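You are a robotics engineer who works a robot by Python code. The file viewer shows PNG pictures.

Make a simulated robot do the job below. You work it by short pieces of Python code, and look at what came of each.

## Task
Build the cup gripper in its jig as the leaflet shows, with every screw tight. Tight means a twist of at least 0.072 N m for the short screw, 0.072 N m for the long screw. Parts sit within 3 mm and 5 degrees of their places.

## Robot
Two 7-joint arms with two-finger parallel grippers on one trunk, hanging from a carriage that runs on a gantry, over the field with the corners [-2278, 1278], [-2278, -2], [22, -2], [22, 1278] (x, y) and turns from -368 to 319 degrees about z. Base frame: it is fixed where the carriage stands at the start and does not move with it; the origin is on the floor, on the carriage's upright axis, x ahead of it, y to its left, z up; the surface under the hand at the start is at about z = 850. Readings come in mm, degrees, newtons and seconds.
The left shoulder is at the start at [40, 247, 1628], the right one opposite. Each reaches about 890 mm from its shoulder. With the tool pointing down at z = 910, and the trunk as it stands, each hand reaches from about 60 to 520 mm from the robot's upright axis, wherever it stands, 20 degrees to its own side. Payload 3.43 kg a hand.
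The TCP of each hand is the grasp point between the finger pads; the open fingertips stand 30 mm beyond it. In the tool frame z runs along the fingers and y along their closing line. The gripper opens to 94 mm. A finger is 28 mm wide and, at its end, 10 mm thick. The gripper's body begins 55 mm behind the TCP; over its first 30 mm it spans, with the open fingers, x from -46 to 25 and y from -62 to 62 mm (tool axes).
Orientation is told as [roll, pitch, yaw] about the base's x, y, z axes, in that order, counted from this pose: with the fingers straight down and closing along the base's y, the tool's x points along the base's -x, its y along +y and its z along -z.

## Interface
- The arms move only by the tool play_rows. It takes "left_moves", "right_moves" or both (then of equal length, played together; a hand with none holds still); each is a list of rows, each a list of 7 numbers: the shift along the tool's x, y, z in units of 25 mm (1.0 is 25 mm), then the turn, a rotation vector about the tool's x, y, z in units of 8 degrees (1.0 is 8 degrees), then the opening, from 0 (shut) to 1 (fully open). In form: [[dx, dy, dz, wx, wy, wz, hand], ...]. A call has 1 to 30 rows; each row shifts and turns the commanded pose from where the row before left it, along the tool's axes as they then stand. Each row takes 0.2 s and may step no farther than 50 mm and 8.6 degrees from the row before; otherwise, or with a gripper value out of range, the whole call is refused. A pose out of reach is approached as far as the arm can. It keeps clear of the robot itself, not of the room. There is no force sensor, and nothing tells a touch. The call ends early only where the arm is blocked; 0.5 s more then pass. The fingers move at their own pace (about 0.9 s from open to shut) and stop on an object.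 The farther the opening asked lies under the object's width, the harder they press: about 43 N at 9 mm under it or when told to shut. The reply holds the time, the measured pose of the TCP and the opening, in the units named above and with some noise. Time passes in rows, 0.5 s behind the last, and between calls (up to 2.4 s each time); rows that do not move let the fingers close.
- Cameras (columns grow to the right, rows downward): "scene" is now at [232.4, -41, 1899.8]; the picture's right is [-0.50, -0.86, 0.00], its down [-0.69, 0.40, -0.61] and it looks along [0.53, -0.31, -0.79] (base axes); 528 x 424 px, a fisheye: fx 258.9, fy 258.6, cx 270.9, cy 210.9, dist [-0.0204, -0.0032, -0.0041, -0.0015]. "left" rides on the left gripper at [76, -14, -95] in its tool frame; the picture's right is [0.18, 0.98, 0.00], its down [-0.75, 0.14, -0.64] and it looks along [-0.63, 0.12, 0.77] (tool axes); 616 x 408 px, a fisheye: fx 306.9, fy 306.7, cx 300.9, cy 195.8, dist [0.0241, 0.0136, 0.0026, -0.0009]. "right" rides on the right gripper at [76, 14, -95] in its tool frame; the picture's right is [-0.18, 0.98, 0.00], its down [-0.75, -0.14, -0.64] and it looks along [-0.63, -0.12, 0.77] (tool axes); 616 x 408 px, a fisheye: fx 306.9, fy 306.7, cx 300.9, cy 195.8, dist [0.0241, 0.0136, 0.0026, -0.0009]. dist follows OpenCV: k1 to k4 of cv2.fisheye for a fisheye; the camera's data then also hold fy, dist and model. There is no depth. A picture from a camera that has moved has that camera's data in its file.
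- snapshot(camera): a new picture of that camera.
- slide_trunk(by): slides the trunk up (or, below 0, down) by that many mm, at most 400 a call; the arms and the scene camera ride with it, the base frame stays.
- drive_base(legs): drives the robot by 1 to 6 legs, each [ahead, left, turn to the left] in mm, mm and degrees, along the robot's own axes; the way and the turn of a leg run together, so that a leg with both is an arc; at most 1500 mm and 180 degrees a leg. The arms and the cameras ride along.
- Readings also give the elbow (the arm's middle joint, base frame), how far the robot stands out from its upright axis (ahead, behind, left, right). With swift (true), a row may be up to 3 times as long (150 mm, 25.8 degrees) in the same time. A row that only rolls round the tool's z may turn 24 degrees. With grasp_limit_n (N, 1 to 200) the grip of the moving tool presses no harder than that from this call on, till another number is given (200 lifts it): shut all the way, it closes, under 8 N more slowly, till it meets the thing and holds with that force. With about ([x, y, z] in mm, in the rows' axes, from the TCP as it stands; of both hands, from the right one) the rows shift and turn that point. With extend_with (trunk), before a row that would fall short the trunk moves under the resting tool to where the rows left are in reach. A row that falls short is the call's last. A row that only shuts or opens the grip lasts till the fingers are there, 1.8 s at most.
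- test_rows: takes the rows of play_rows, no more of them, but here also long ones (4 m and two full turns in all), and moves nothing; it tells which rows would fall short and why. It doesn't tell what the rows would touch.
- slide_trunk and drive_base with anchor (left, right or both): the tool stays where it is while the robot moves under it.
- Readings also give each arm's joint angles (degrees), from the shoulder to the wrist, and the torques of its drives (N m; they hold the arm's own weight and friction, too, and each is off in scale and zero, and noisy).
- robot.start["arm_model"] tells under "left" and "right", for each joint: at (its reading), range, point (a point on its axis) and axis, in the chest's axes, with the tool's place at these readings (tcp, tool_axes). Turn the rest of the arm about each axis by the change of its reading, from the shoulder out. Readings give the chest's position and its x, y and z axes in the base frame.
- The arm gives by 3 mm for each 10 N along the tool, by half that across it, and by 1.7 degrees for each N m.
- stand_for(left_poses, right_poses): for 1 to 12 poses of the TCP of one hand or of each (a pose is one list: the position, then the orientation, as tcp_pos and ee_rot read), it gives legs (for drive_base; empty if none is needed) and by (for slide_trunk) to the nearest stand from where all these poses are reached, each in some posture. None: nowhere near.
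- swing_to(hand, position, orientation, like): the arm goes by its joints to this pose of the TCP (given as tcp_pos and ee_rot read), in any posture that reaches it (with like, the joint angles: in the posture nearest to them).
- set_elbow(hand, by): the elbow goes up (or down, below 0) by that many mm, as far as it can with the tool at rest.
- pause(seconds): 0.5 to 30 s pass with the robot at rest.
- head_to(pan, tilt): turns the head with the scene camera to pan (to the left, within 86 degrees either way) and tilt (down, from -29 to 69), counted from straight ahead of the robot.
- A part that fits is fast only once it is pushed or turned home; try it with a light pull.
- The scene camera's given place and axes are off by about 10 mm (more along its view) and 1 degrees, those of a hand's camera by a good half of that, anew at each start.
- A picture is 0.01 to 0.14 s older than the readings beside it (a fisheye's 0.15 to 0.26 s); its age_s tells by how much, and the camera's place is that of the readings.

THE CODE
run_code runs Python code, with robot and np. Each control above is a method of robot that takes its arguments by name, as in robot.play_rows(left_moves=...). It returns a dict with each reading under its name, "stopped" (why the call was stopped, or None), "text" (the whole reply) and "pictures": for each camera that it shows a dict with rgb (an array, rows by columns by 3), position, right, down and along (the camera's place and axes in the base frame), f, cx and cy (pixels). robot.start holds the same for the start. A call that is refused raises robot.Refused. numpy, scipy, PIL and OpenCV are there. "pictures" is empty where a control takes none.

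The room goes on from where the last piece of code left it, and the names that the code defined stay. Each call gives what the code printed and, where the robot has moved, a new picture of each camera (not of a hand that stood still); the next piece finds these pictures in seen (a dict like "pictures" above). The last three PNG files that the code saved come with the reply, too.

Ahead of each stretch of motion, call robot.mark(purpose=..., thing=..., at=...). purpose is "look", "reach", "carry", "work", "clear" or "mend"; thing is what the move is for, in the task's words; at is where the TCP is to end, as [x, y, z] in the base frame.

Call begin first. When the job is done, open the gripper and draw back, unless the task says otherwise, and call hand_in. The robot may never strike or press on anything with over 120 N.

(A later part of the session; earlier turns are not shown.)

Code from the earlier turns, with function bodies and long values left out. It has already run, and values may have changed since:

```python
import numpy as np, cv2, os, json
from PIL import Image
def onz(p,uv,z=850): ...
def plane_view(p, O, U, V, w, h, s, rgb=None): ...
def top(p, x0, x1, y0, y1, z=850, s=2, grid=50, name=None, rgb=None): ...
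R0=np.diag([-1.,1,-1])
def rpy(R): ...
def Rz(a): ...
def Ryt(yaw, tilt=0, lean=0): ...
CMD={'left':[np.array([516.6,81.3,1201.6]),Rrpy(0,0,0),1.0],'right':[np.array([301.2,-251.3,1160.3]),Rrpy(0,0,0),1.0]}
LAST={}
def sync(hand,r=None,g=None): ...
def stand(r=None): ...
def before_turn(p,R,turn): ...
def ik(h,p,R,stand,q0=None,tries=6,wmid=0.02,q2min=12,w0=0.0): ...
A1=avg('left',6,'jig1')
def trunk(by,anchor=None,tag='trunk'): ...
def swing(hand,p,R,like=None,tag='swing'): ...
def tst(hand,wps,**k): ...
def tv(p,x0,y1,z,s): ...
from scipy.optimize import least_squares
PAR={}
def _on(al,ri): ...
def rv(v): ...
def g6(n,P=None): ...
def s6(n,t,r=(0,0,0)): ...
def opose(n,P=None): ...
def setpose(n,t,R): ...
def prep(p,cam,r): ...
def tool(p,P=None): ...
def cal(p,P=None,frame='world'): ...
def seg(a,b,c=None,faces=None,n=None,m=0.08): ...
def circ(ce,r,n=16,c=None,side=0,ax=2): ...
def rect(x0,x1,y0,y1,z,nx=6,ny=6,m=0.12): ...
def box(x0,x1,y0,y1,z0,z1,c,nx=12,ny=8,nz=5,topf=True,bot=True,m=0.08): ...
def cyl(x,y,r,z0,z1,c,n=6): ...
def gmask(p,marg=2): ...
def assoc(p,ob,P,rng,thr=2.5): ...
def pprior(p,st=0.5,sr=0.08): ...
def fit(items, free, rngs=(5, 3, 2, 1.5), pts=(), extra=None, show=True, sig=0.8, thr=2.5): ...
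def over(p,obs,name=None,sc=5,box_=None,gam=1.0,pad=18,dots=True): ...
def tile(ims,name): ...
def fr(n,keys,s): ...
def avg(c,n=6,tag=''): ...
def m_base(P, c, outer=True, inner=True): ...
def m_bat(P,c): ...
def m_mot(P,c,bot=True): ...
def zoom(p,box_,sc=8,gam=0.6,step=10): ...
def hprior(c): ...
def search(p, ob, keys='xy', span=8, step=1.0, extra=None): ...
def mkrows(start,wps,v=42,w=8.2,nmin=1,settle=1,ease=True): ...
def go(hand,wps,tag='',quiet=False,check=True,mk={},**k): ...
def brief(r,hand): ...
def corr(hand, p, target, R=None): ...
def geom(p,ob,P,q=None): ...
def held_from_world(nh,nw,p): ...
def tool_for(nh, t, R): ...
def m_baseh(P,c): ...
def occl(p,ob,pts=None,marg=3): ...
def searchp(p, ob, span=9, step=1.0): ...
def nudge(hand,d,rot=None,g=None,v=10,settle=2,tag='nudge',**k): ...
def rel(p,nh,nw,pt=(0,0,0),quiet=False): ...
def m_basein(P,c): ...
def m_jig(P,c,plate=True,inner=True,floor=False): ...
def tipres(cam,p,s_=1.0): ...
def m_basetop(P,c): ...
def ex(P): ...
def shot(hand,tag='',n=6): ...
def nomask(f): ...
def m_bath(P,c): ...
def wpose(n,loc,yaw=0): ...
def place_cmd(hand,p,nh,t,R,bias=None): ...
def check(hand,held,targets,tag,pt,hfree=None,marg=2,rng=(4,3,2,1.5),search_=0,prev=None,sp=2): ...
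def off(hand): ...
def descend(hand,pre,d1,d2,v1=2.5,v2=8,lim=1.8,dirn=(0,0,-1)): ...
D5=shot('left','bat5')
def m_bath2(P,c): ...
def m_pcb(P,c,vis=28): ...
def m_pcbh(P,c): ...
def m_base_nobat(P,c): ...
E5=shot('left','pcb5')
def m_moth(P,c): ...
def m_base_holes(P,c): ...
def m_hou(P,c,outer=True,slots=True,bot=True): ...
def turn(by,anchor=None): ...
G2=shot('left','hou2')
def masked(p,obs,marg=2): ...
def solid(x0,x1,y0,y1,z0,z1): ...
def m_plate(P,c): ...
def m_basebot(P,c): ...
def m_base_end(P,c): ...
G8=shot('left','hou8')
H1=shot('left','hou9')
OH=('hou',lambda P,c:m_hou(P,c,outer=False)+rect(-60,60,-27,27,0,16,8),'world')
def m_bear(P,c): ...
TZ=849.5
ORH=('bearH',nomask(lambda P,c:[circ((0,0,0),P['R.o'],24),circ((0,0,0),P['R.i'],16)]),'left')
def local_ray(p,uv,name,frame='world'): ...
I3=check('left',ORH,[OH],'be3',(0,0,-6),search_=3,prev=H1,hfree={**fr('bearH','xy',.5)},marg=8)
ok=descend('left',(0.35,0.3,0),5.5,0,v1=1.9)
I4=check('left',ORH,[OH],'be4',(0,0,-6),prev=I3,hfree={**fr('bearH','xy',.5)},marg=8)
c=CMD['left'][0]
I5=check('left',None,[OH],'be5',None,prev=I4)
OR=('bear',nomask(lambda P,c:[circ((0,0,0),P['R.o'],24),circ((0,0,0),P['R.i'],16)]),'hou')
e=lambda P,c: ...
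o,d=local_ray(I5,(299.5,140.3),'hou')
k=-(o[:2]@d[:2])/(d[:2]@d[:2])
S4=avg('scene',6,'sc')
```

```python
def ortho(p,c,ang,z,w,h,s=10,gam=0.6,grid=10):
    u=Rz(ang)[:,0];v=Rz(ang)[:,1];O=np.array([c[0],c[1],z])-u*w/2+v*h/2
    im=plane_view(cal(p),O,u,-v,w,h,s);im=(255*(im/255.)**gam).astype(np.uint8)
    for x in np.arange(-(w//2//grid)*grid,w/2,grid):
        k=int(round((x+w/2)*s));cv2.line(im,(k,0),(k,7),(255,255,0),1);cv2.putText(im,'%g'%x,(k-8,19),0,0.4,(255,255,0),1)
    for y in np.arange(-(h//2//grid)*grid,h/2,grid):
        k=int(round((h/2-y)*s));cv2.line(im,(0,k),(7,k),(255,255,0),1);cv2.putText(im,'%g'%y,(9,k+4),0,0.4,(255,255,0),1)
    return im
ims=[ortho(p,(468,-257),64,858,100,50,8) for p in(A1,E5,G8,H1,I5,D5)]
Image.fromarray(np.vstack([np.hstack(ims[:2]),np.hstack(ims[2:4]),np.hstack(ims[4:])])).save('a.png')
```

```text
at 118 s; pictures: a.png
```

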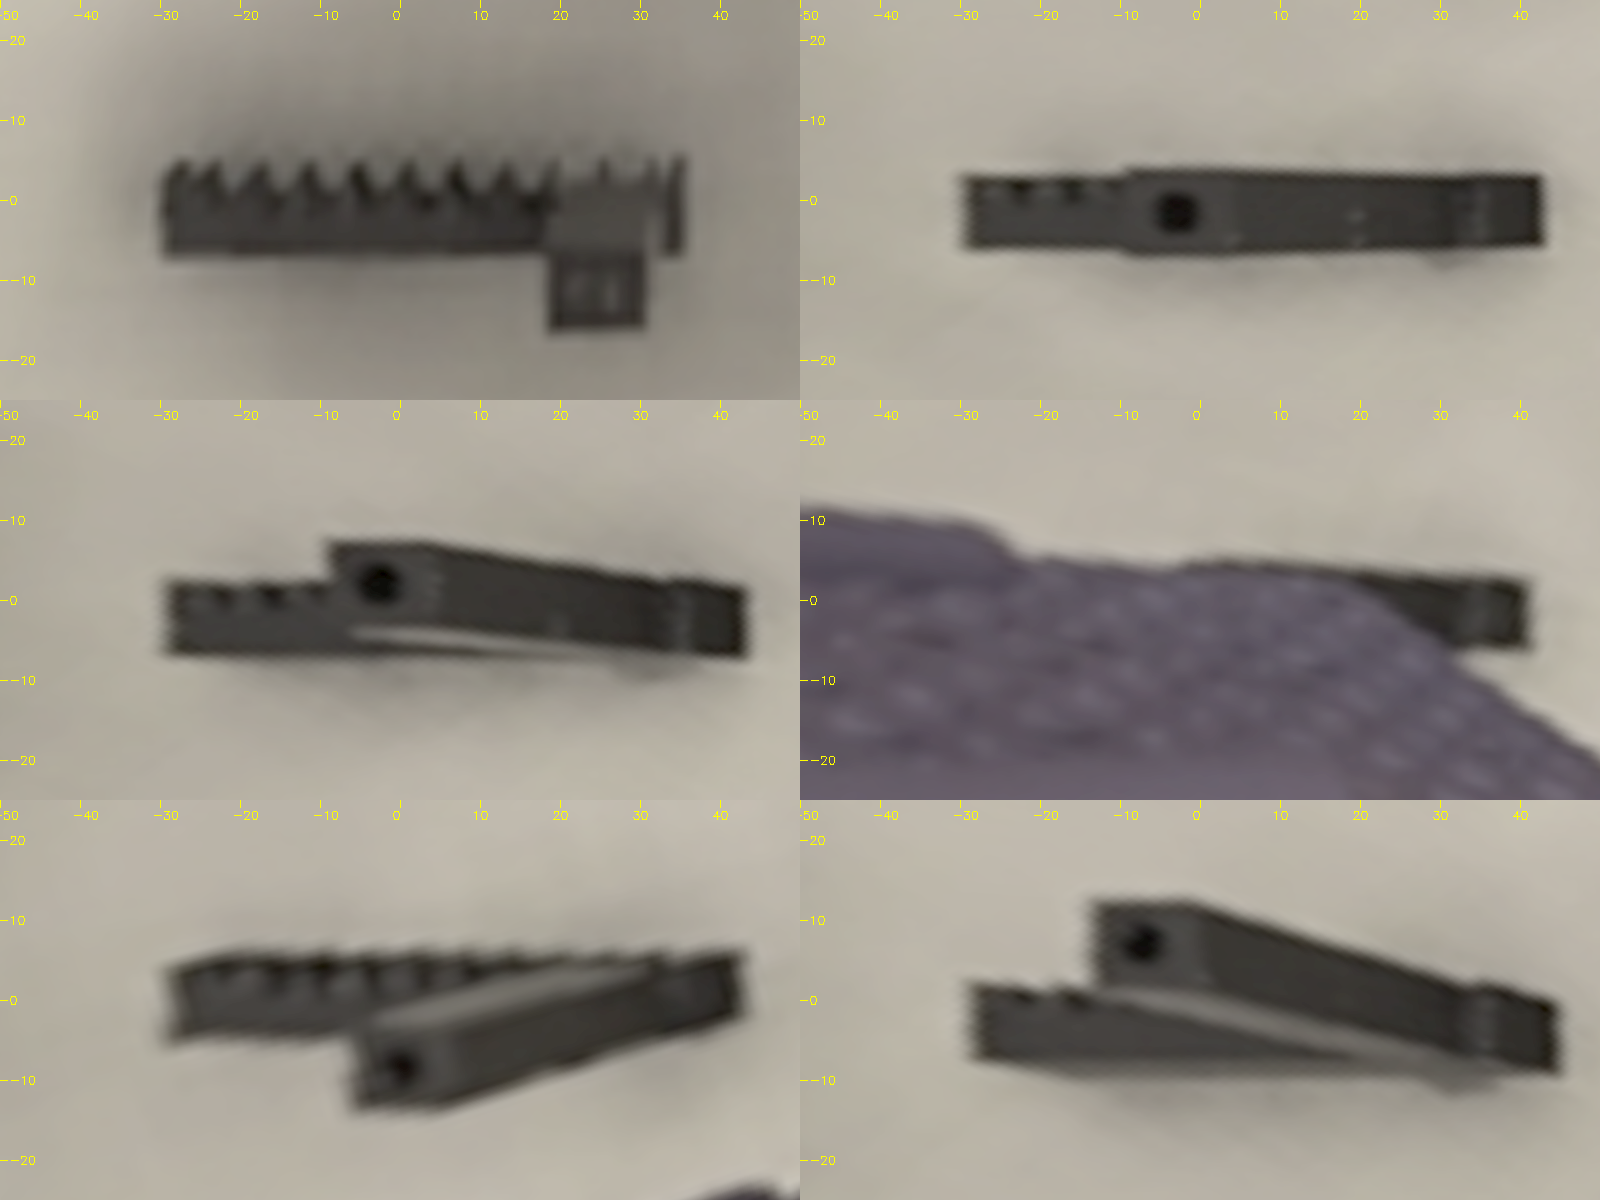

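```python
robot.mark(purpose='reach',thing='pinion',at=[235,-267,895])
go('left',[((430,-180,985),Ryt(-115),0.33),((270,-262,960),Ryt(-120),0.33),((235,-267,920),Ryt(-120),0.33)],mk=dict(settle=2))
K1=shot('left','pi1')
tile([zoom(K1,(260,85,350,175),9,.8)],'a.png')
```

```text
left t 120.5 pos [235.0, -269.8, 922.1] rot [0.2, 0.1, -119.7] gap 30.6 | off [ 0.  -2.8  2.1] [-0.  -0.2  0.3] q [-13, 12, -31, 111, 39, -95, -48] chest 1449.9
at 121 s; pictures: scene, left, a.png
```

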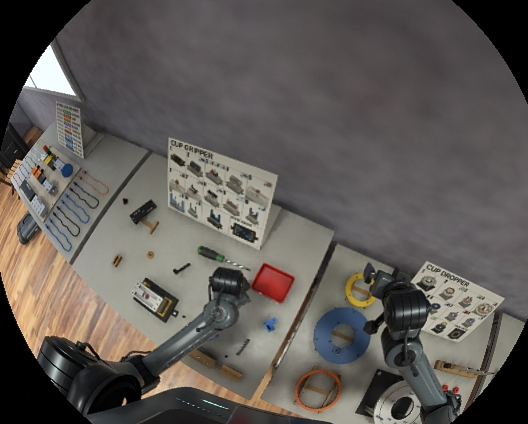

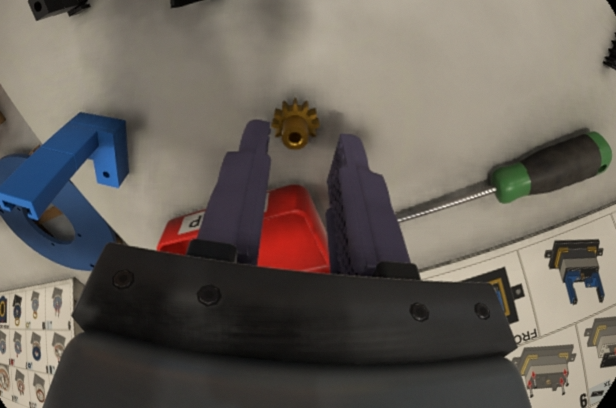

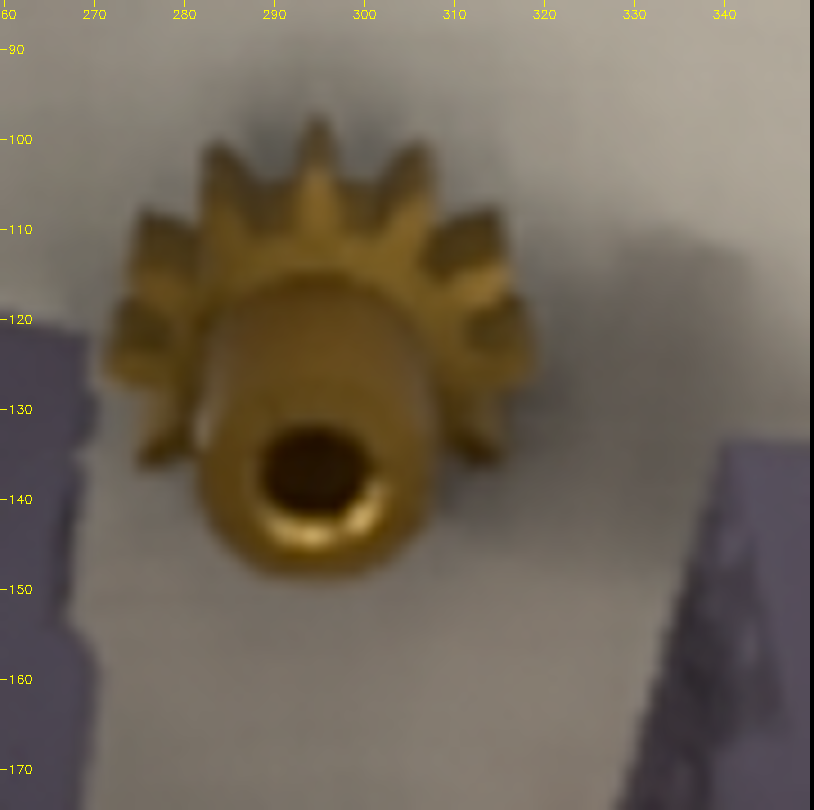

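```python
q=cal(K1);tips=[(275.2,107.8),(283.2,100.5),(294.8,97.3),(306.3,100.3),(314.8,107.5)]
X=np.array([onz(q,u,TZ)[:2] for u in tips])
def rf(v): 
    a=np.radians(v[3]+30*np.arange(5)*sg); return (np.c_[v[0]+v[2]*np.cos(a),v[1]+v[2]*np.sin(a)]-X).ravel()
sg=-1; a0=np.degrees(np.arctan2(*(X[0]-[233,-268])[::-1])); o=least_squares(rf,[233,-268,13.5,a0]); print(o.x.round(2),np.abs(o.fun).max().round(2))
PAR.update({'N.r':7,'N.H':26,'N.h':9,'N.t':o.x[2],'N.b':3.4})
s6('pin0',(o.x[0],o.x[1],TZ),(0,0,o.x[3]%30))
o_,d=local_ray(K1,(294.8,137.8),'pin0'); k=-(o_[:2]@d[:2])/(d[:2]@d[:2]); print('bore top',(o_+k*d).round(1)); PAR['N.H']=float((o_+k*d)[2])
def m_pin(P,c,teeth=True):
    r=P['N.r'];E=cyl(0,0,r,P['N.h']+2,P['N.H'],c,6)+[circ((0,0,P['N.h']),r,24,c,1),circ((0,0,P['N.H']),r,24,c,-1)]
    e=circ((0,0,P['N.H']),P['N.b'],16,c,1);E.append(e)
    cd=np.array(c[:2])/np.linalg.norm(c[:2])
    for k in range(12):
        a=np.radians(30*k);u=np.array([np.cos(a),np.sin(a),0]);w=np.array([-np.sin(a),np.cos(a),0])
        for s in(-1,1):
            P_,T_,v=seg(u*10.6+s*w*1.55,u*(P['N.t']-0.3)+s*w*0.4,n=3,m=.2);nn=s*w*0.93+u*0.37
            E.append((P_,T_,v&(nn[:2]@cd>0.15)&(u[:2]@cd>0.3)))
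    return E
ON0=('pin0',m_pin,'world')
fit([(K1,[ON0])],{**fr('pin0','xy',.5),'pin0.c':2,**fr('N','r H h b',1)},rngs=(2,1.5))
over(K1,[ON0],'a.png',sc=9,pad=10,gam=.8);
```

```text
[ 231.86 -270.14   13.13  130.65] 0.16
bore top [ 0.1 -0.1 24.2]
p57:pin0 n61 0.14;
  pin0 x=231.80(0.11) y=-270.40(0.15) c=10.86(0.77)
  N r=7.02(0.14) H=23.68(0.47) h=9.71(0.58) b=3.52(0.23)
at 121 s; pictures: a.png
```

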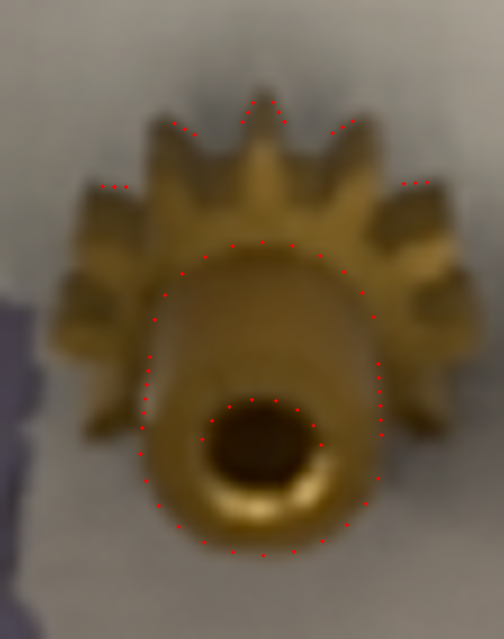

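```python
t,R=opose('pin0'); c=corr('left',K1,t+[0,0,13+PAR['F.z']])
go('left',[(c,None,0.28,18),(None,None,0.0)],'grip',mk=dict(settle=1),check=False)
K2=shot('left','pi2'); held_from_world('pinH','pin0',K2); print(g6('pinH'))
def m_pinh(P,c):
    E=m_pin(P,c); return [(e[0],e[1],e[2]) for e in E[2:]]
ONH=('pinH',nomask(m_pinh),'left')
fit([(K2,[ONH])],{**fr('pinH','xy',1.5),'pinH.z':.5,'pinH.c':2},rngs=(3,2,1.5))
t,R=wpose('hou',(0,0,8.3+2.2),11); c2,Rc=place_cmd('left',I3,'pinH',t,R); print(c2,rpy(Rc))
robot.mark(purpose='carry',thing='pinion',at=[float(c2[0]),float(c2[1]),float(c2[2]-20)])
go('left',[(c+[0,0,30],None,0),((330,-245,975),Rc,0),((450,-150,995),Rc,0),(c2+[-6,-8,10],Rc,0),(c2,Rc,0,8)],'carry',mk=dict(settle=2))
K3=check('left',ONH,[OH],'pi3',(0,0,0),search_=3,prev=I3,hfree={**fr('pinH','xy',.3),'pinH.c':1},marg=10)
over(K3,[OH,ONH],'a.png',sc=6,box_=(220,80,380,200),gam=0.7);
```

```text
left t 122.4 pos [231.9, -268.5, 891.4] rot [0.1, 0.2, -119.7] gap 12.9 | off [-0.1 -1.   1.4] [ 0.1 -0.2  0.3] q [-14, 8, -28, 106, 38, -90, -50] chest 1449.9
(array([  1.29215537,   0.63907231, -42.24407877]), array([-8.17610800e-02,  1.98324495e-01,  1.30528525e+02]))
p58:pinH n36 0.40;
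  pinH x=0.74(0.32) y=0.21(0.26) z=-42.30(0.46) c=130.49(1.17)
[ 502.39076014 -100.23541263  979.94599657] [   0.21462109    0.19980531 -119.06170161]
left t 125.4 pos [501.5, -102.9, 981.5] rot [0.1, 0.4, -119.2] gap 12.9 | off [-0.9 -2.7  1.6] [ 0.2  0.  -0.1] q [-26, 0, 27, 123, 50, -105, -114] chest 1450.3
p59:pinH n37 0.26;
  pinH x=0.80(0.13) y=0.11(0.17) c=130.25(0.78)
p59:hou n113 0.12;
  p59 -1.67 -1.15 -0.67 -0.01 0.00 -0.00
held point in hou [-0.91 -0.95 11.27] rot [ 0.12 -0.22 10.93]
at 125 s; pictures: scene, left, a.png
```

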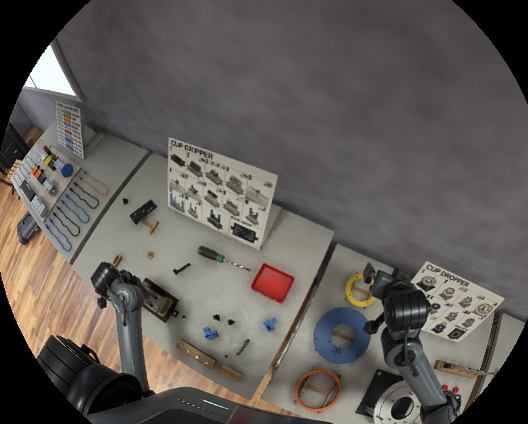

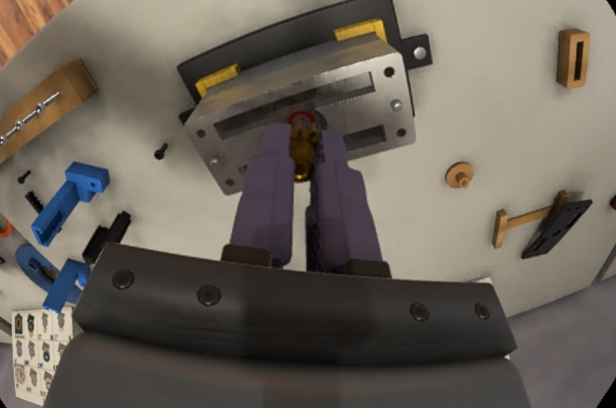

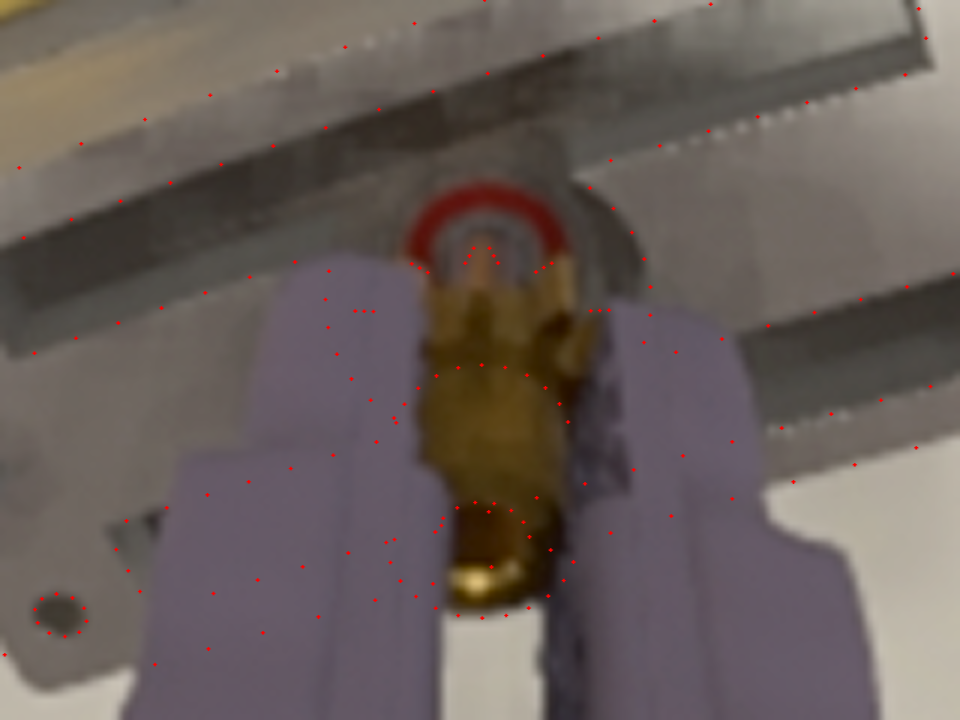

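```python
nudge('left',(0.85,0.95,-1.5),settle=1)
K4=check('left',ONH,[OH],'pi4',(0,0,0),prev=K3,hfree={**fr('pinH','xy',.1),'pinH.c':1},marg=10)
d=K4['rel'][0]
ok=descend('left',(-0.7*d[0]-0.1,-0.7*d[1],0),6,0,v1=2)
K5=check('left',ONH,[OH],'pi5',(0,0,0),prev=K4,hfree={**fr('pinH','xy',.3),'pinH.c':1},marg=10)
```

```text
left t 126.1 pos [503.3, -101.2, 981.0] rot [0.1, 0.4, -119.1] gap 12.9 | off [ 0.1 -1.9  2.6] [ 0.2  0.  -0. ] q [-26, 0, 27, 123, 50, -105, -115] chest 1450.3
p60:pinH n36 0.26;
  pinH x=0.80(0.09) y=0.10(0.09) c=130.31(0.81)
p60:hou n112 0.12;
  p60 -1.88 -1.26 -1.68 -0.01 -0.02 -0.04
held point in hou [-0.14  0.06  9.27] rot [ 0.09 -0.17 11.02]
left t 127.2 pos [502.1, -100.9, 974.3] rot [0.2, 0.5, -119.2] gap 12.9 | off [-1.1 -1.6  1.9] [ 0.3 -0.1 -0.1] q [-26, -1, 28, 122, 50, -104, -116] chest 1450.3
  tau [0.47, 4.46, 0.87, 8.62, 0.23, 0.16, 0.03]
p61:pinH n35 0.21;
  pinH x=0.79(0.14) y=0.03(0.17) c=130.19(0.79)
p61:hou n104 0.12;
  p61 -1.60 -1.34 0.05 -0.01 -0.01 -0.02
held point in hou [-0.13  0.53  4.81] rot [ 0.17 -0.24 10.85]
at 127 s; pictures: scene, left
```

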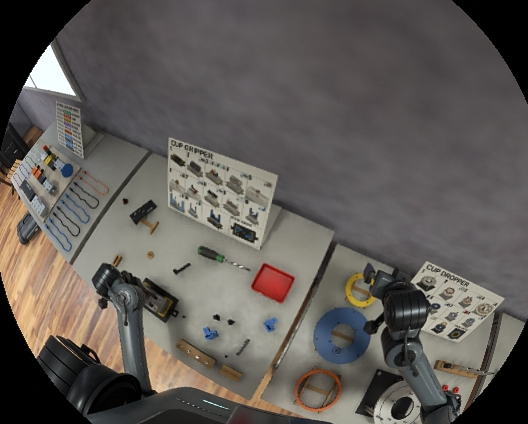

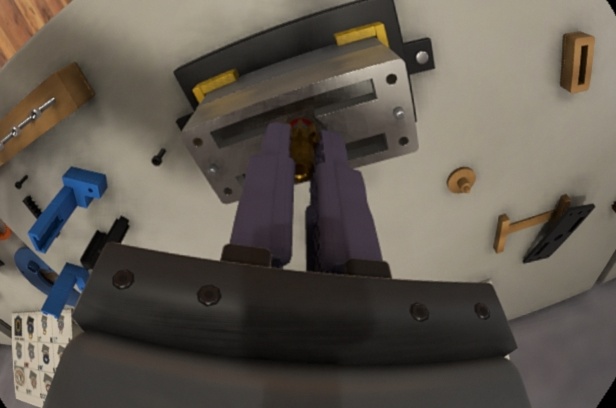

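```python
nudge('left',(0,-0.2,-18.3),v=3.2,settle=0); print(LAST['left_joint torques'])
K6=check('left',('pinH',nomask(lambda P,c:m_pin(P,c)[2:5]),'left'),[OH],'pi6',(0,0,0),prev=K5,hfree={'pinH.z':1},marg=14)
```

```text
left t 128.8 pos [502.3, -100.7, 961.3] rot [0.1, 0.2, -119.1] gap 12.9 | off [-0.9 -1.2  7.2] [ 0.1  0.1 -0. ] q [-24, -3, 29, 120, 50, -102, -118] chest 1452.0
[-0.87, 1.75, 0.15, 3.81, 0.04, 1.04, -0.07]
p62:pinH n18 0.22;
  pinH z=-42.39(0.35)
p62:hou n104 0.13;
  p62 -1.53 -0.83 -0.26 -0.01 -0.01 -0.03
held point in hou [ 0.12  0.58 -8.73] rot [ 1.000e-02 -2.000e-02  1.095e+01]
at 129 s; pictures: scene, left
```

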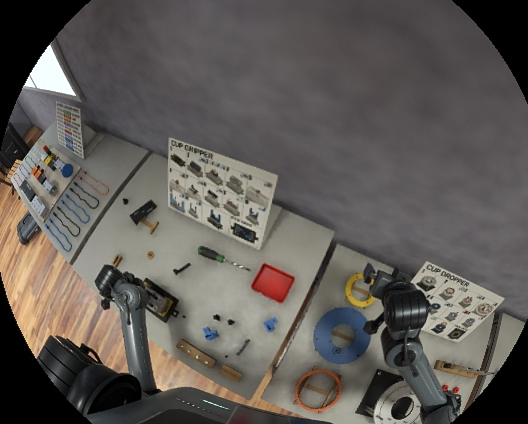

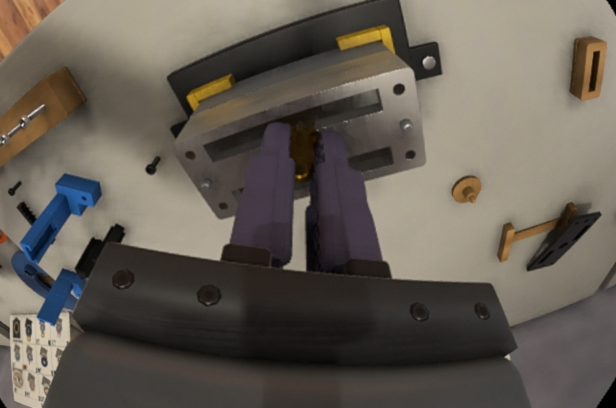

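```python
nudge('left',(0,0,-5),v=2.5,settle=0); print(LAST['left_joint torques'])
K7=check('left',('pinH',nomask(lambda P,c:m_pin(P,c)[2:5]),'left'),[OH],'pi7',(0,0,0),prev=K6,hfree={'pinH.z':1},marg=14)
```

```text
left t 129.6 pos [502.9, -101.2, 960.4] rot [0.0, 0.1, -119.1] gap 12.8 | off [-0.3 -1.7 11.3] [ 0.   0.2 -0. ] q [-24, -3, 29, 120, 50, -102, -118] chest 1451.9
[-1.79, 0.97, -0.87, 0.32, -0.08, 2.15, -0.04]
p63:pinH n19 0.34;
  pinH z=-42.13(0.34)
p63:hou n107 0.11;
  p63 -1.27 -0.39 0.15 -0.01 -0.01 -0.01
held point in hou [ 0.34  0.47 -9.  ] rot [-0.04  0.08 10.94]
at 130 s; pictures: scene
```

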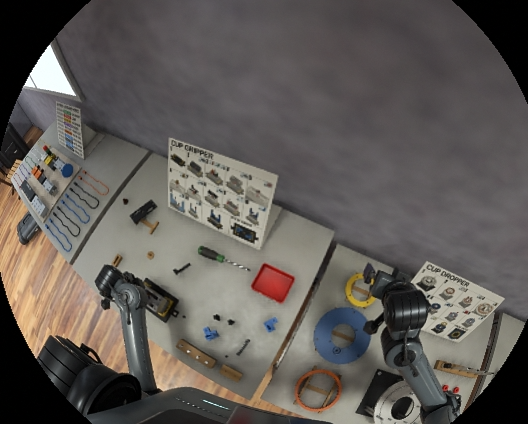

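```python
PAR.update({'K.px':6,'K.w':4.6,'K.ph':23,'K.H':32,'K.x0':-54.2,'K.x1':10.8,'K.hr':2.4,'K.t':0.0,'K.hy':0.})
def m_rack(P,c,teeth=True,sides=True):
    w=P['K.w'];zt=-P['K.ph'];zb=-P['K.H'];px=P['K.px'];E=[circ((0,P['K.hy'],0),P['K.hr'],12)]
    E+=rect(-px,px,-w,w,0,4,3,.2)
    z=zb if c[1]<-w else zt; E.append(seg((P['K.x0'],-w,z),(-px-8,-w,z),n=16))
    z=zb if c[0]<P['K.x0'] else zt; E.append(seg((P['K.x0'],-w,z),(P['K.x0'],w,z),n=4,m=.2))
    if sides:
        for s in(-1,1):
            x=-px if abs(c[1])<w or s*c[1]<0 else px
            E.append(seg((x,s*w,zt),(x,s*w,0),n=6,m=.15))
    return E
u=Rz(64)[:,0];v=Rz(64)[:,1];s6('rk1',np.array([468,-257,881.5])+u*24.7-v*1.8,(0,0,64));OK1=('rk1',m_rack,'world')
c=CMD['left'][0]; t,R=opose('rk1')
robot.mark(purpose='clear',thing='pinion',at=[502,-101,990])
go('left',[(c+[0,0,9],None,0),(None,None,0.26)],mk=dict(settle=0),check=False,quiet=True)
r=trunk(30)
K8=check('left',None,[OH],'pi8',None,prev=K7)
s6('pin',(0,0,-9),(0,0,11));ON=('pin',m_pin,'hou');fit([(K8,[ON])],{**fr('pin','xy',.3),'pin.z':1,'pin.c':3},rngs=(2,1.5))
over(K8,[ON],'a.png',sc=9,pad=14,gam=.6)
robot.mark(purpose='reach',thing='rack',at=[float(t[0]),float(t[1]),896])
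go('left',[((495,-160,985),Ryt(-30),0.28),(t+[0,0,75],Ryt(40),0.28),(t+[0,0,42],Ryt(64),0.28)],mk=dict(settle=2))
M1=shot('left','rk1'); search(M1,OK1,span=4)
fit([(M1,[OK1])],{**fr('rk1','xyc',2)},rngs=(3,2,1.5))
tile([over(M1,[OK1],sc=8,pad=14,gam=.5),ortho(M1,opose('rk1')[0],PAR['rk1.c']+90,858.2,30,120,8,.5)],'b.png')
```

```text
p64:hou n126 0.14;
  p64 -1.34 -1.28 -1.11 -0.01 0.01 0.04
p64:pin n47 0.18;
  pin x=0.09(0.14) y=0.08(0.25) z=-9.34(0.53) c=10.94(1.43)
Traceback (most recent call last):
  File "code92", line 22, in <module>
    go('left',[((495,-160,985),Ryt(-30),0.28),(t+[0,0,75],Ryt(40),0.28),(t+[0,0,42],Ryt(64),0.28)],mk=dict(settle=2))
    ~~^^^^^^^^^^^^^^^^^^^^^^^^^^^^^^^^^^^^^^^^^^^^^^^^^^^^^^^^^^^^^^^^^^^^^^^^^^^^^^^^^^^^^^^^^^^^^^^^^^^^^^^^^^^^^^^
  File "code39", line 23, in go
    if 'every row is in reach' not in t: raise RuntimeError(t)
                                         ^^^^^^^^^^^^^^^^^^^^^
RuntimeError: left hand would fall short: row 10 (row 10: the arm would meet the robot's body; short by 3.0 mm and 4.0 degrees; another posture of the arm reaches the last pose; with extend_with the robot looks for a place from which the rows are in reach)
at 132 s; pictures: scene, right, left, a.png
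```

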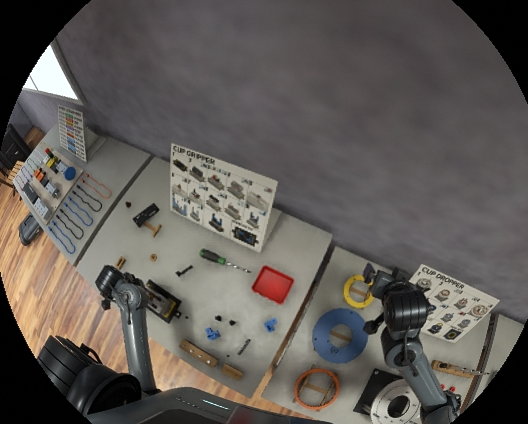

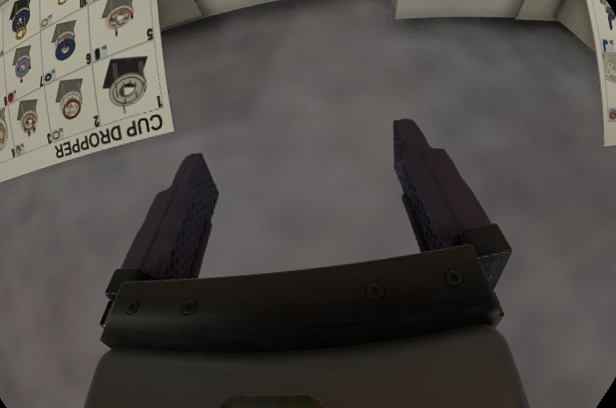

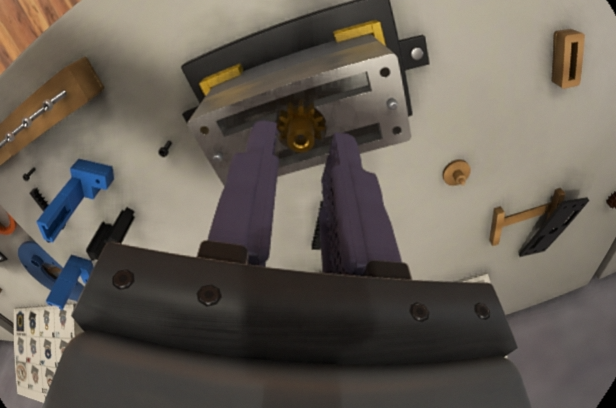

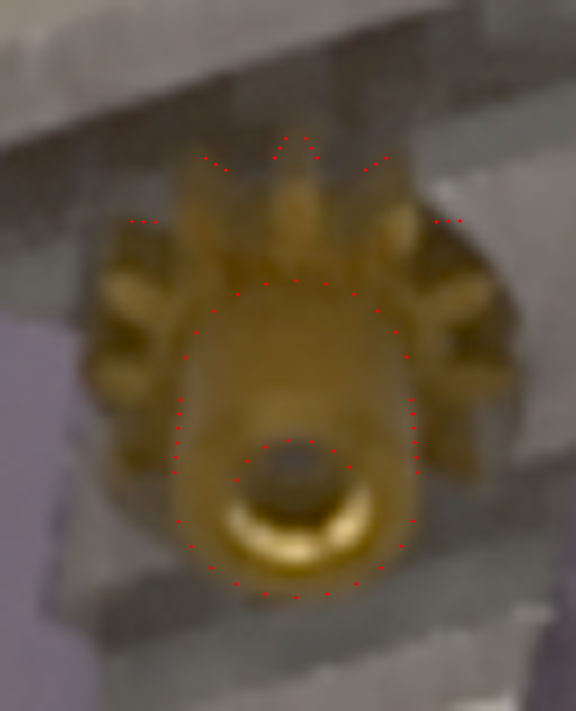

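```python
t,R=opose('rk1')
p1=[((495,-165,965),Ryt(-70),0.28),(t+[0,0,65],Ryt(20),0.28),(t+[0,0,42],Ryt(64),0.28)]
k=dict(v=100,w=16,settle=0,ease=False)
print(tst('left',p1,**k))
for z in (985,975,965):
    print(z,tst('left',p1+[((500,-190,z-10),Ryt(30),0),((525,-119,z),Ryt(0),0)],**k))
print(LAST['left_joint angles'],LAST['left_elbow'],stand())
```

```text
(13, 'every row is in reach')
985 (18, 'every row is in reach')
975 (18, 'every row is in reach')
965 (18, 'every row is in reach')
[-24.2, -2.2, 28.3, 119.7, 52.2, -101.5, -119.1] [248.5, 122.5, 1159.8] (20.8, 1.9, -78.51028845010964, 1480.5)
at 132 s; pictures: scene
```

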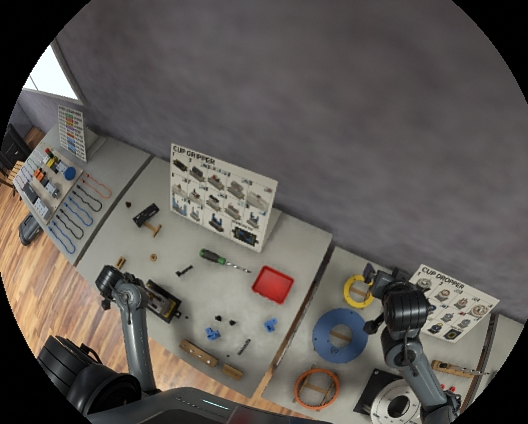

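```python
go('left',p1,mk=dict(settle=2))
M1=shot('left','rk1'); search(M1,OK1,span=4)
fit([(M1,[OK1])],{**fr('rk1','xyc',2)},rngs=(3,2,1.5))
tile([over(M1,[OK1],sc=7,pad=14,gam=.5),ortho(M1,opose('rk1')[0]-opose('rk1')[1][:,0]*20,PAR['rk1.c']+90,858.2,30,100,9,.5,5)],'b.png')
```

```text
left t 137.2 pos [481.4, -237.3, 925.3] rot [-0.1, 0.3, 64.1] gap 26.6 | off [ 1.  -1.7  1.8] [-0.3  0.   0.1] q [-5, 0, 14, 95, 70, -92, 58] chest 1480.2
p65:rk1 n55 0.23;
  rk1 x=481.43(0.12) y=-233.95(0.15) c=64.64(0.28)
at 137 s; pictures: scene, left, b.png
```

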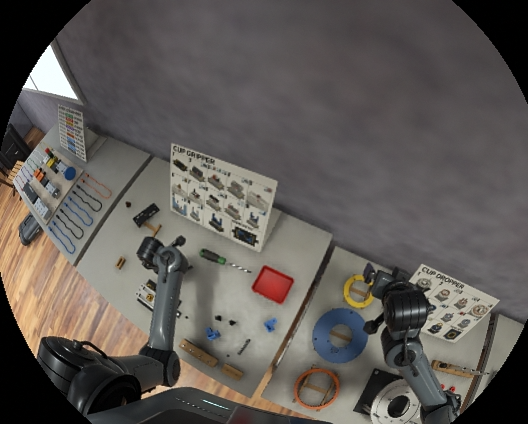

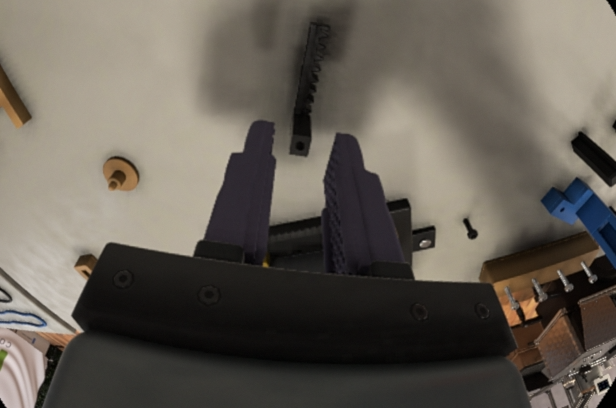

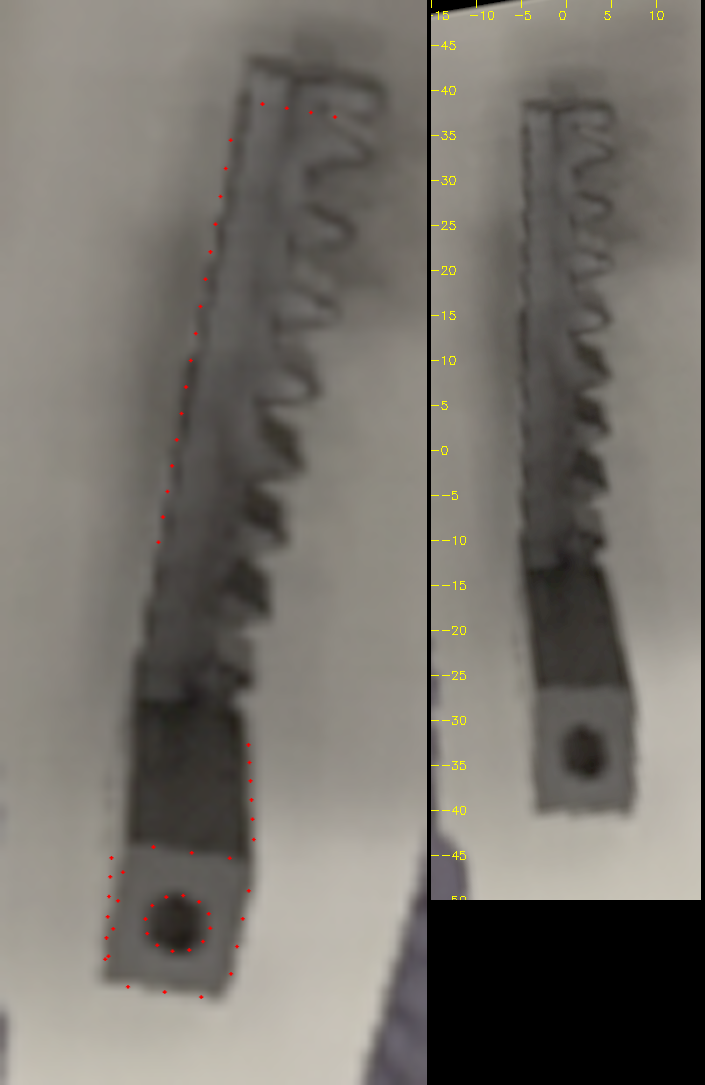

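```python
PAR.update({'K.x0':-57,'K.t':-8.2,'K.yr':0.8,'K.ph':22,'K.H':31});PAR['rk1.z']=TZ+31;PAR['rk1.y']-=1;PAR['rk1.x']-=.5
def m_rack(P,c,teeth=True,sides=True):
    w=P['K.w'];zt=-P['K.ph'];zb=-P['K.H'];px=P['K.px'];E=[circ((0,0,0),P['K.hr'],12)]
    E+=rect(-px,px,-w,w,0,4,3,.2)
    z=zb if c[1]<-w else zt; E.append(seg((P['K.x0'],-w,z),(-px-8,-w,z),n=16))
    z=zb if c[0]<P['K.x0'] else zt; E.append(seg((P['K.x0'],-w,z),(P['K.x0'],w,z),n=4,m=.2))
    if sides:
        for s in(-1,1):
            x=(-px if c[0]<0 else px)*(1 if (abs(c[1])<w or s*c[1]<0) else -1)
            E.append(seg((x,s*w,zt),(x,s*w,0),n=6,m=.15))
        e=seg((-px,-w,zt),(-px,0,zt),n=3,m=.2);E.append((e[0],e[1],e[2]&(c[0]<-30)))
    if teeth:
        for k in range(1,8):
            x=P['K.t']-6.283*k;e=seg((x+2.0,1.2,zt),(x+0.8,4.2,zt),n=2,m=.3);E.append((e[0],e[1],e[2]&(c[0]<-30)&(k<5)))
    return E
OK1=('rk1',m_rack,'world')
pp={}
for p in (A1,E5,G8,I5): pp.update({p['id']+'.'+k:0.7 for k in 'xyz'})
sv={k:PAR.get(k,0) for k in pp}
fit([(p,[OK1]) for p in(M1,A1,E5,G8,I5)],{**fr('rk1','xyzc',2),**fr('K','px w ph H x0 hr t',1),**pp},rngs=(3,2,1.5,1.2),extra=lambda P:np.array([(P['rk1.z']-P['K.H']-TZ)/.3,(P['K.H']-P['K.ph']-8.7)/.4]))
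tile([over(M1,[OK1],sc=6,pad=8,gam=.5),over(G8,[OK1],sc=8,pad=8,gam=.5),over(A1,[OK1],sc=8,pad=8,gam=.5)],'b.png'); PAR.update(sv)
```

```text
p65:rk1 n66 0.25; p14:rk1 n54 0.14; p36:rk1 n53 0.14; p49:rk1 n56 0.21; p55:rk1 n49 0.24; extra n2 0.26;
  rk1 x=481.31(0.11) y=-234.53(0.18) z=882.37(0.30) c=64.09(0.19)
  K px=5.89(0.15) w=4.78(0.07) ph=24.27(0.33) H=32.80(0.33) x0=-55.83(0.27) hr=2.25(0.11) t=-8.79(0.29)
  p14 0.91 0.59 0.33
  p36 -0.43 -1.04 0.57
  p49 -1.02 -0.19 -1.02
  p55 -0.25 -1.63 -1.43
at 137 s; pictures: b.png
```

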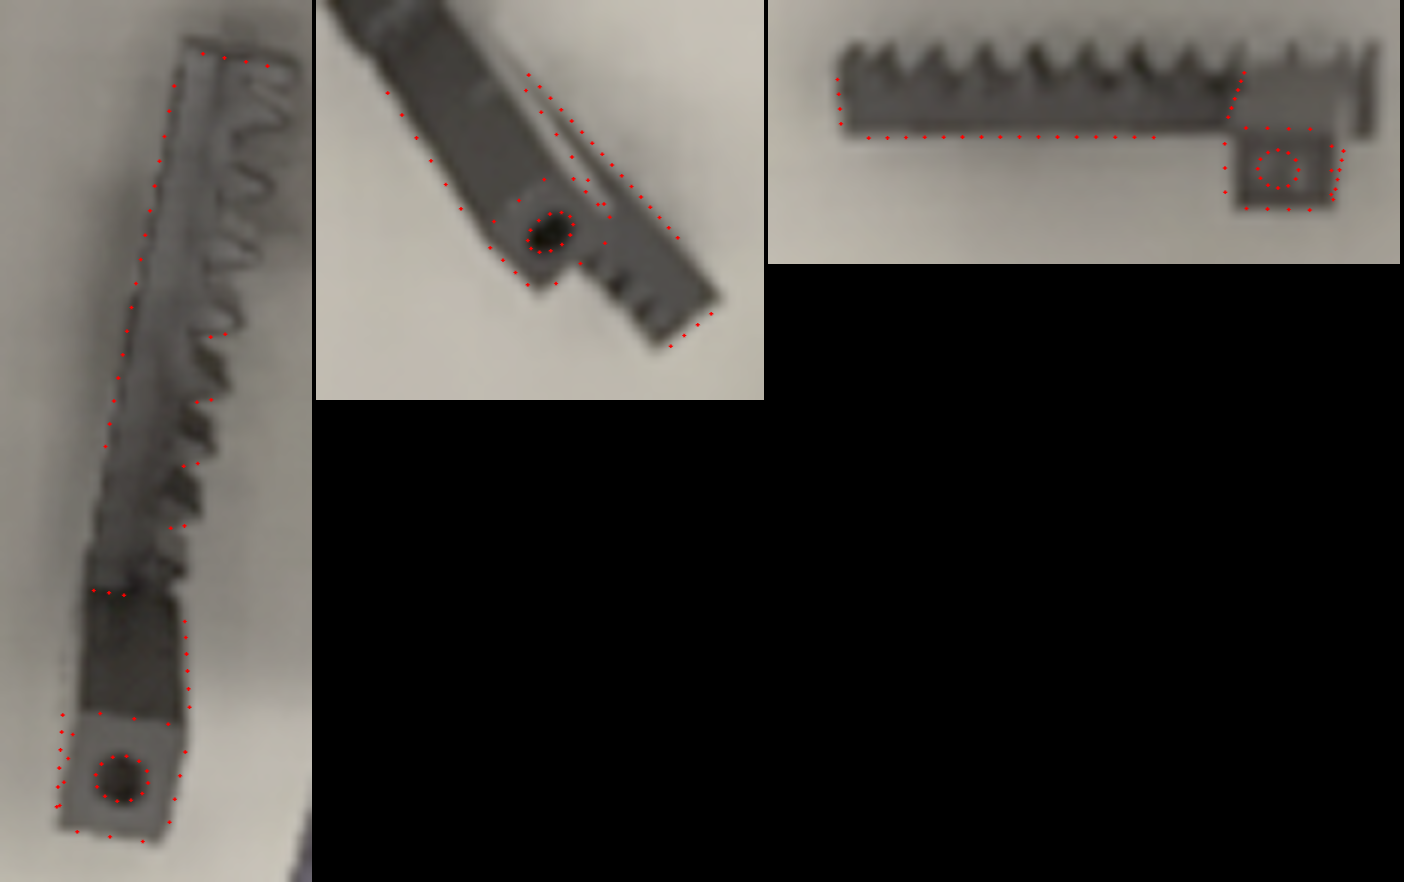

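```python
PAR.update({'K.x0':-56.8,'K.t':-8.5,'K.w':4.7})
t,R=opose('rk1'); c=corr('left',M1,t+[0,0,14.7])
go('left',[(c,Ryt(PAR['rk1.c']),0.24,18),(None,None,0.0)],'grip',mk=dict(settle=1),check=False)
M2=shot('left','rk2'); held_from_world('rkH','rk1',M2); print(g6('rkH'))
def hortho(p,name,cx,z,w,h,s=10,gam=0.55,grid=5,frame='left'):
    # view of the plane z of a part's own frame: its x runs to the right
    q=cal(p,frame='tool' if frame==p['cam'] else 'world');t,R=opose(name)
    if frame==p['cam']: t=R0@t;R=R0@R
    elif frame!='world': t0,Q=opose(frame);t=t0+Q@t;R=Q@R
    im=plane_view(q,t+R@np.array([cx[0]-w/2,cx[1]+h/2,z]),R[:,0],-R[:,1],w,h,s);im=(255*(im/255.)**gam).astype(np.uint8)
    for x in np.arange(np.ceil((cx[0]-w/2)/grid)*grid,cx[0]+w/2,grid):
        k=int(round((x-cx[0]+w/2)*s));cv2.line(im,(k,0),(k,7),(255,255,0),1);cv2.putText(im,'%g'%x,(k-8,19),0,0.4,(255,255,0),1)
    for y in np.arange(np.ceil((cx[1]-h/2)/grid)*grid,cx[1]+h/2,grid):
        k=int(round((cx[1]+h/2-y)*s));cv2.line(im,(0,k),(7,k),(255,255,0),1);cv2.putText(im,'%g'%y,(9,k+4),0,0.4,(255,255,0),1)
    return im
def m_rackh(P,c):
    w=P['K.w'];zt=-P['K.ph'];zb=-P['K.H'];px=P['K.px']
    return [seg((px,-1,0),(px,w,0),n=4,m=.2),seg((-px,-1,0),(-px,w,0),n=4,m=.2),seg((P['K.x0'],-w,zb),(-22,-w,zb),n=16),seg((P['K.x0'],-w,zb),(P['K.x0'],w,zb),n=5,m=.2),(lambda e:(e[0],e[1],e[0][:,1]>-1))(circ((0,0,0),P['K.hr'],12))]
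OKH=('rkH',nomask(m_rackh),'left')
robot.mark(purpose='carry',thing='rack',at=[525,-119,965])
go('left',[(c+[0,0,22],None,0)],mk=dict(settle=1),check=False)
M3=shot('left','rk3')
fit([(M3,[OKH])],{**fr('rkH','xy',1),'rkH.z':.4,'rkH.c':1,'rkH.b':.3,'K.x0':1},rngs=(2.5,1.5))
Image.fromarray(hortho(M3,'rkH',(-25,0),-PAR['K.ph'],80,24,16)).save('a.png'); over(M3,[OKH],'b.png',sc=5,pad=12,gam=.55);
```

```text
left t 139.1 pos [483.5, -234.6, 895.9] rot [-0.1, -0.1, 64.1] gap 9.3 | off [ 2.3 -1.2  0.5] [ 0.  -0.1  0. ] q [-1, -7, 24, 91, 64, -83, 54] chest 1480.2
(array([ -1.15652225,   1.11297207, -14.05161093]), array([ 0.05824567,  0.17483178, -0.02106498]))
left t 140.0 pos [481.8, -234.9, 917.6] rot [-0.2, 0.0, 63.9] gap 9.3 | off [ 0.6 -1.5  0.2] [-0.1 -0.2 -0.2] q [-4, -2, 17, 94, 70, -89, 56] chest 1480.2
p67:rkH n25 0.10;
  rkH x=-0.85(0.63) y=0.45(0.32) z=-14.05(0.39) c=0.19(0.45) b=0.16(0.30)
  K x0=-56.45(0.63)
at 140 s; pictures: scene, left, a.png, b.png
```

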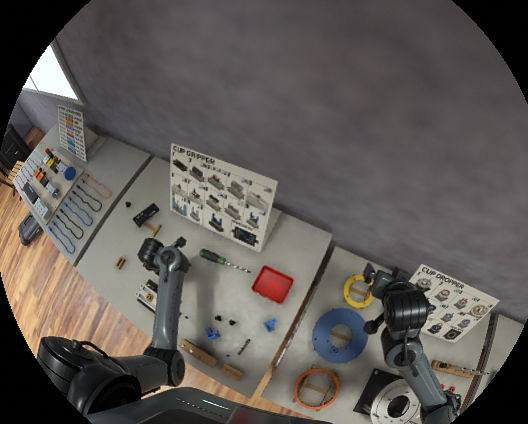

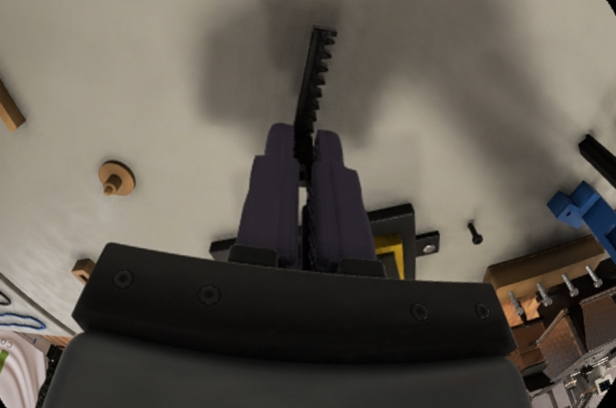

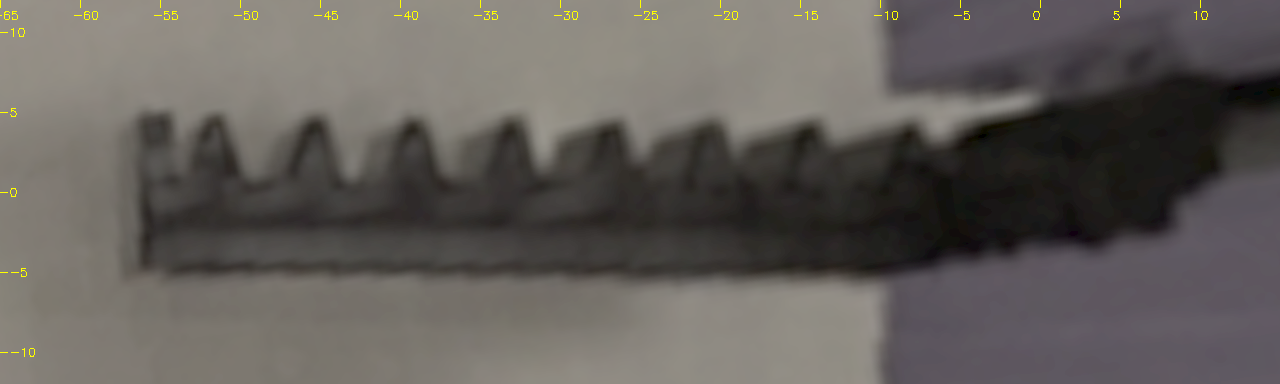

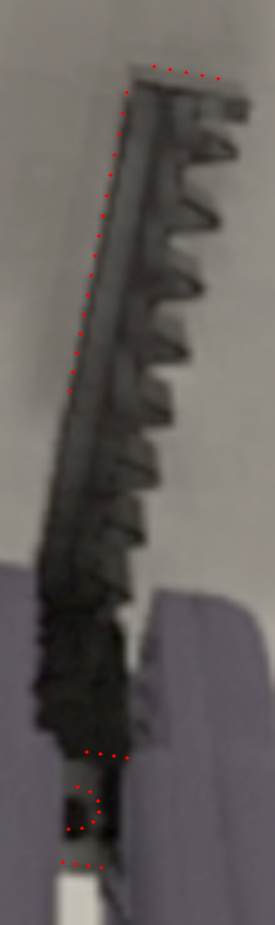

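```python
PAR['rkH.y']-=0.1
t,R=wpose('hou',(25.7,-15.36,PAR['K.H']+3.2),0); c2,Rc=place_cmd('left',M3 | {'id':K6['id']} if False else M3,'rkH',t,R); c2+=np.array([1.4,1.0,0.5]); print(c2,rpy(Rc))
go('left',[((500,-200,965),Ryt(35),0),(c2+[0,-22,8],Ryt(3),0),(c2+[0,0,3],Rc,0,15),(c2,Rc,0,10)],'carry',mk=dict(settle=2))
def m_rackm(P,c): return box(P['K.x0'],10,-5,5,-P['K.H'],-P['K.ph'],None,m=0)
OKM=('rkH',m_rackm,'left')
def chk_rack(tag,prev,sr=0):
    p=shot('left',tag); s6(p['id'],g6(prev['id'])[0]); occl(p,OKM,marg=3)
    if sr: searchp(p,OH,span=sr)
    fit([(p,[OH])],pprior(p,2,.08),rngs=(4,3,2,1.5)); p['rel']=rel(p,'rkH','hou',(0,0,-PAR['K.H'])); print('   far end',rel(p,'rkH','hou',(-56,0,-PAR['K.H']),True)[0].round(2)); return p
M4=chk_rack('rk4',K6,3)
Image.fromarray(hortho(M4,'hou',(5,0),0,110,60,13,frame='world')).save('a.png')
```

```text
[ 527.89705747 -117.27187239  977.72909956] [ 0.06606783 -0.1662772   0.04461269]
left t 142.7 pos [530.1, -116.8, 978.7] rot [-0.2, -0.3, 0.1] gap 9.3 | off [2.2 0.5 1. ] [-0.3 -0.1  0.1] q [-18, -3, 33, 114, 46, -100, 1] chest 1480.2
p68:hou n71 0.20;
  p68 -2.05 -3.68 -0.61 -0.00 -0.01 0.04
held point in hou [ 26.22 -16.38   3.68] rot [-0.11 -0.11  0.22]
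   far end [-29.78 -16.6    3.57]
at 143 s; pictures: scene, left, a.png
```

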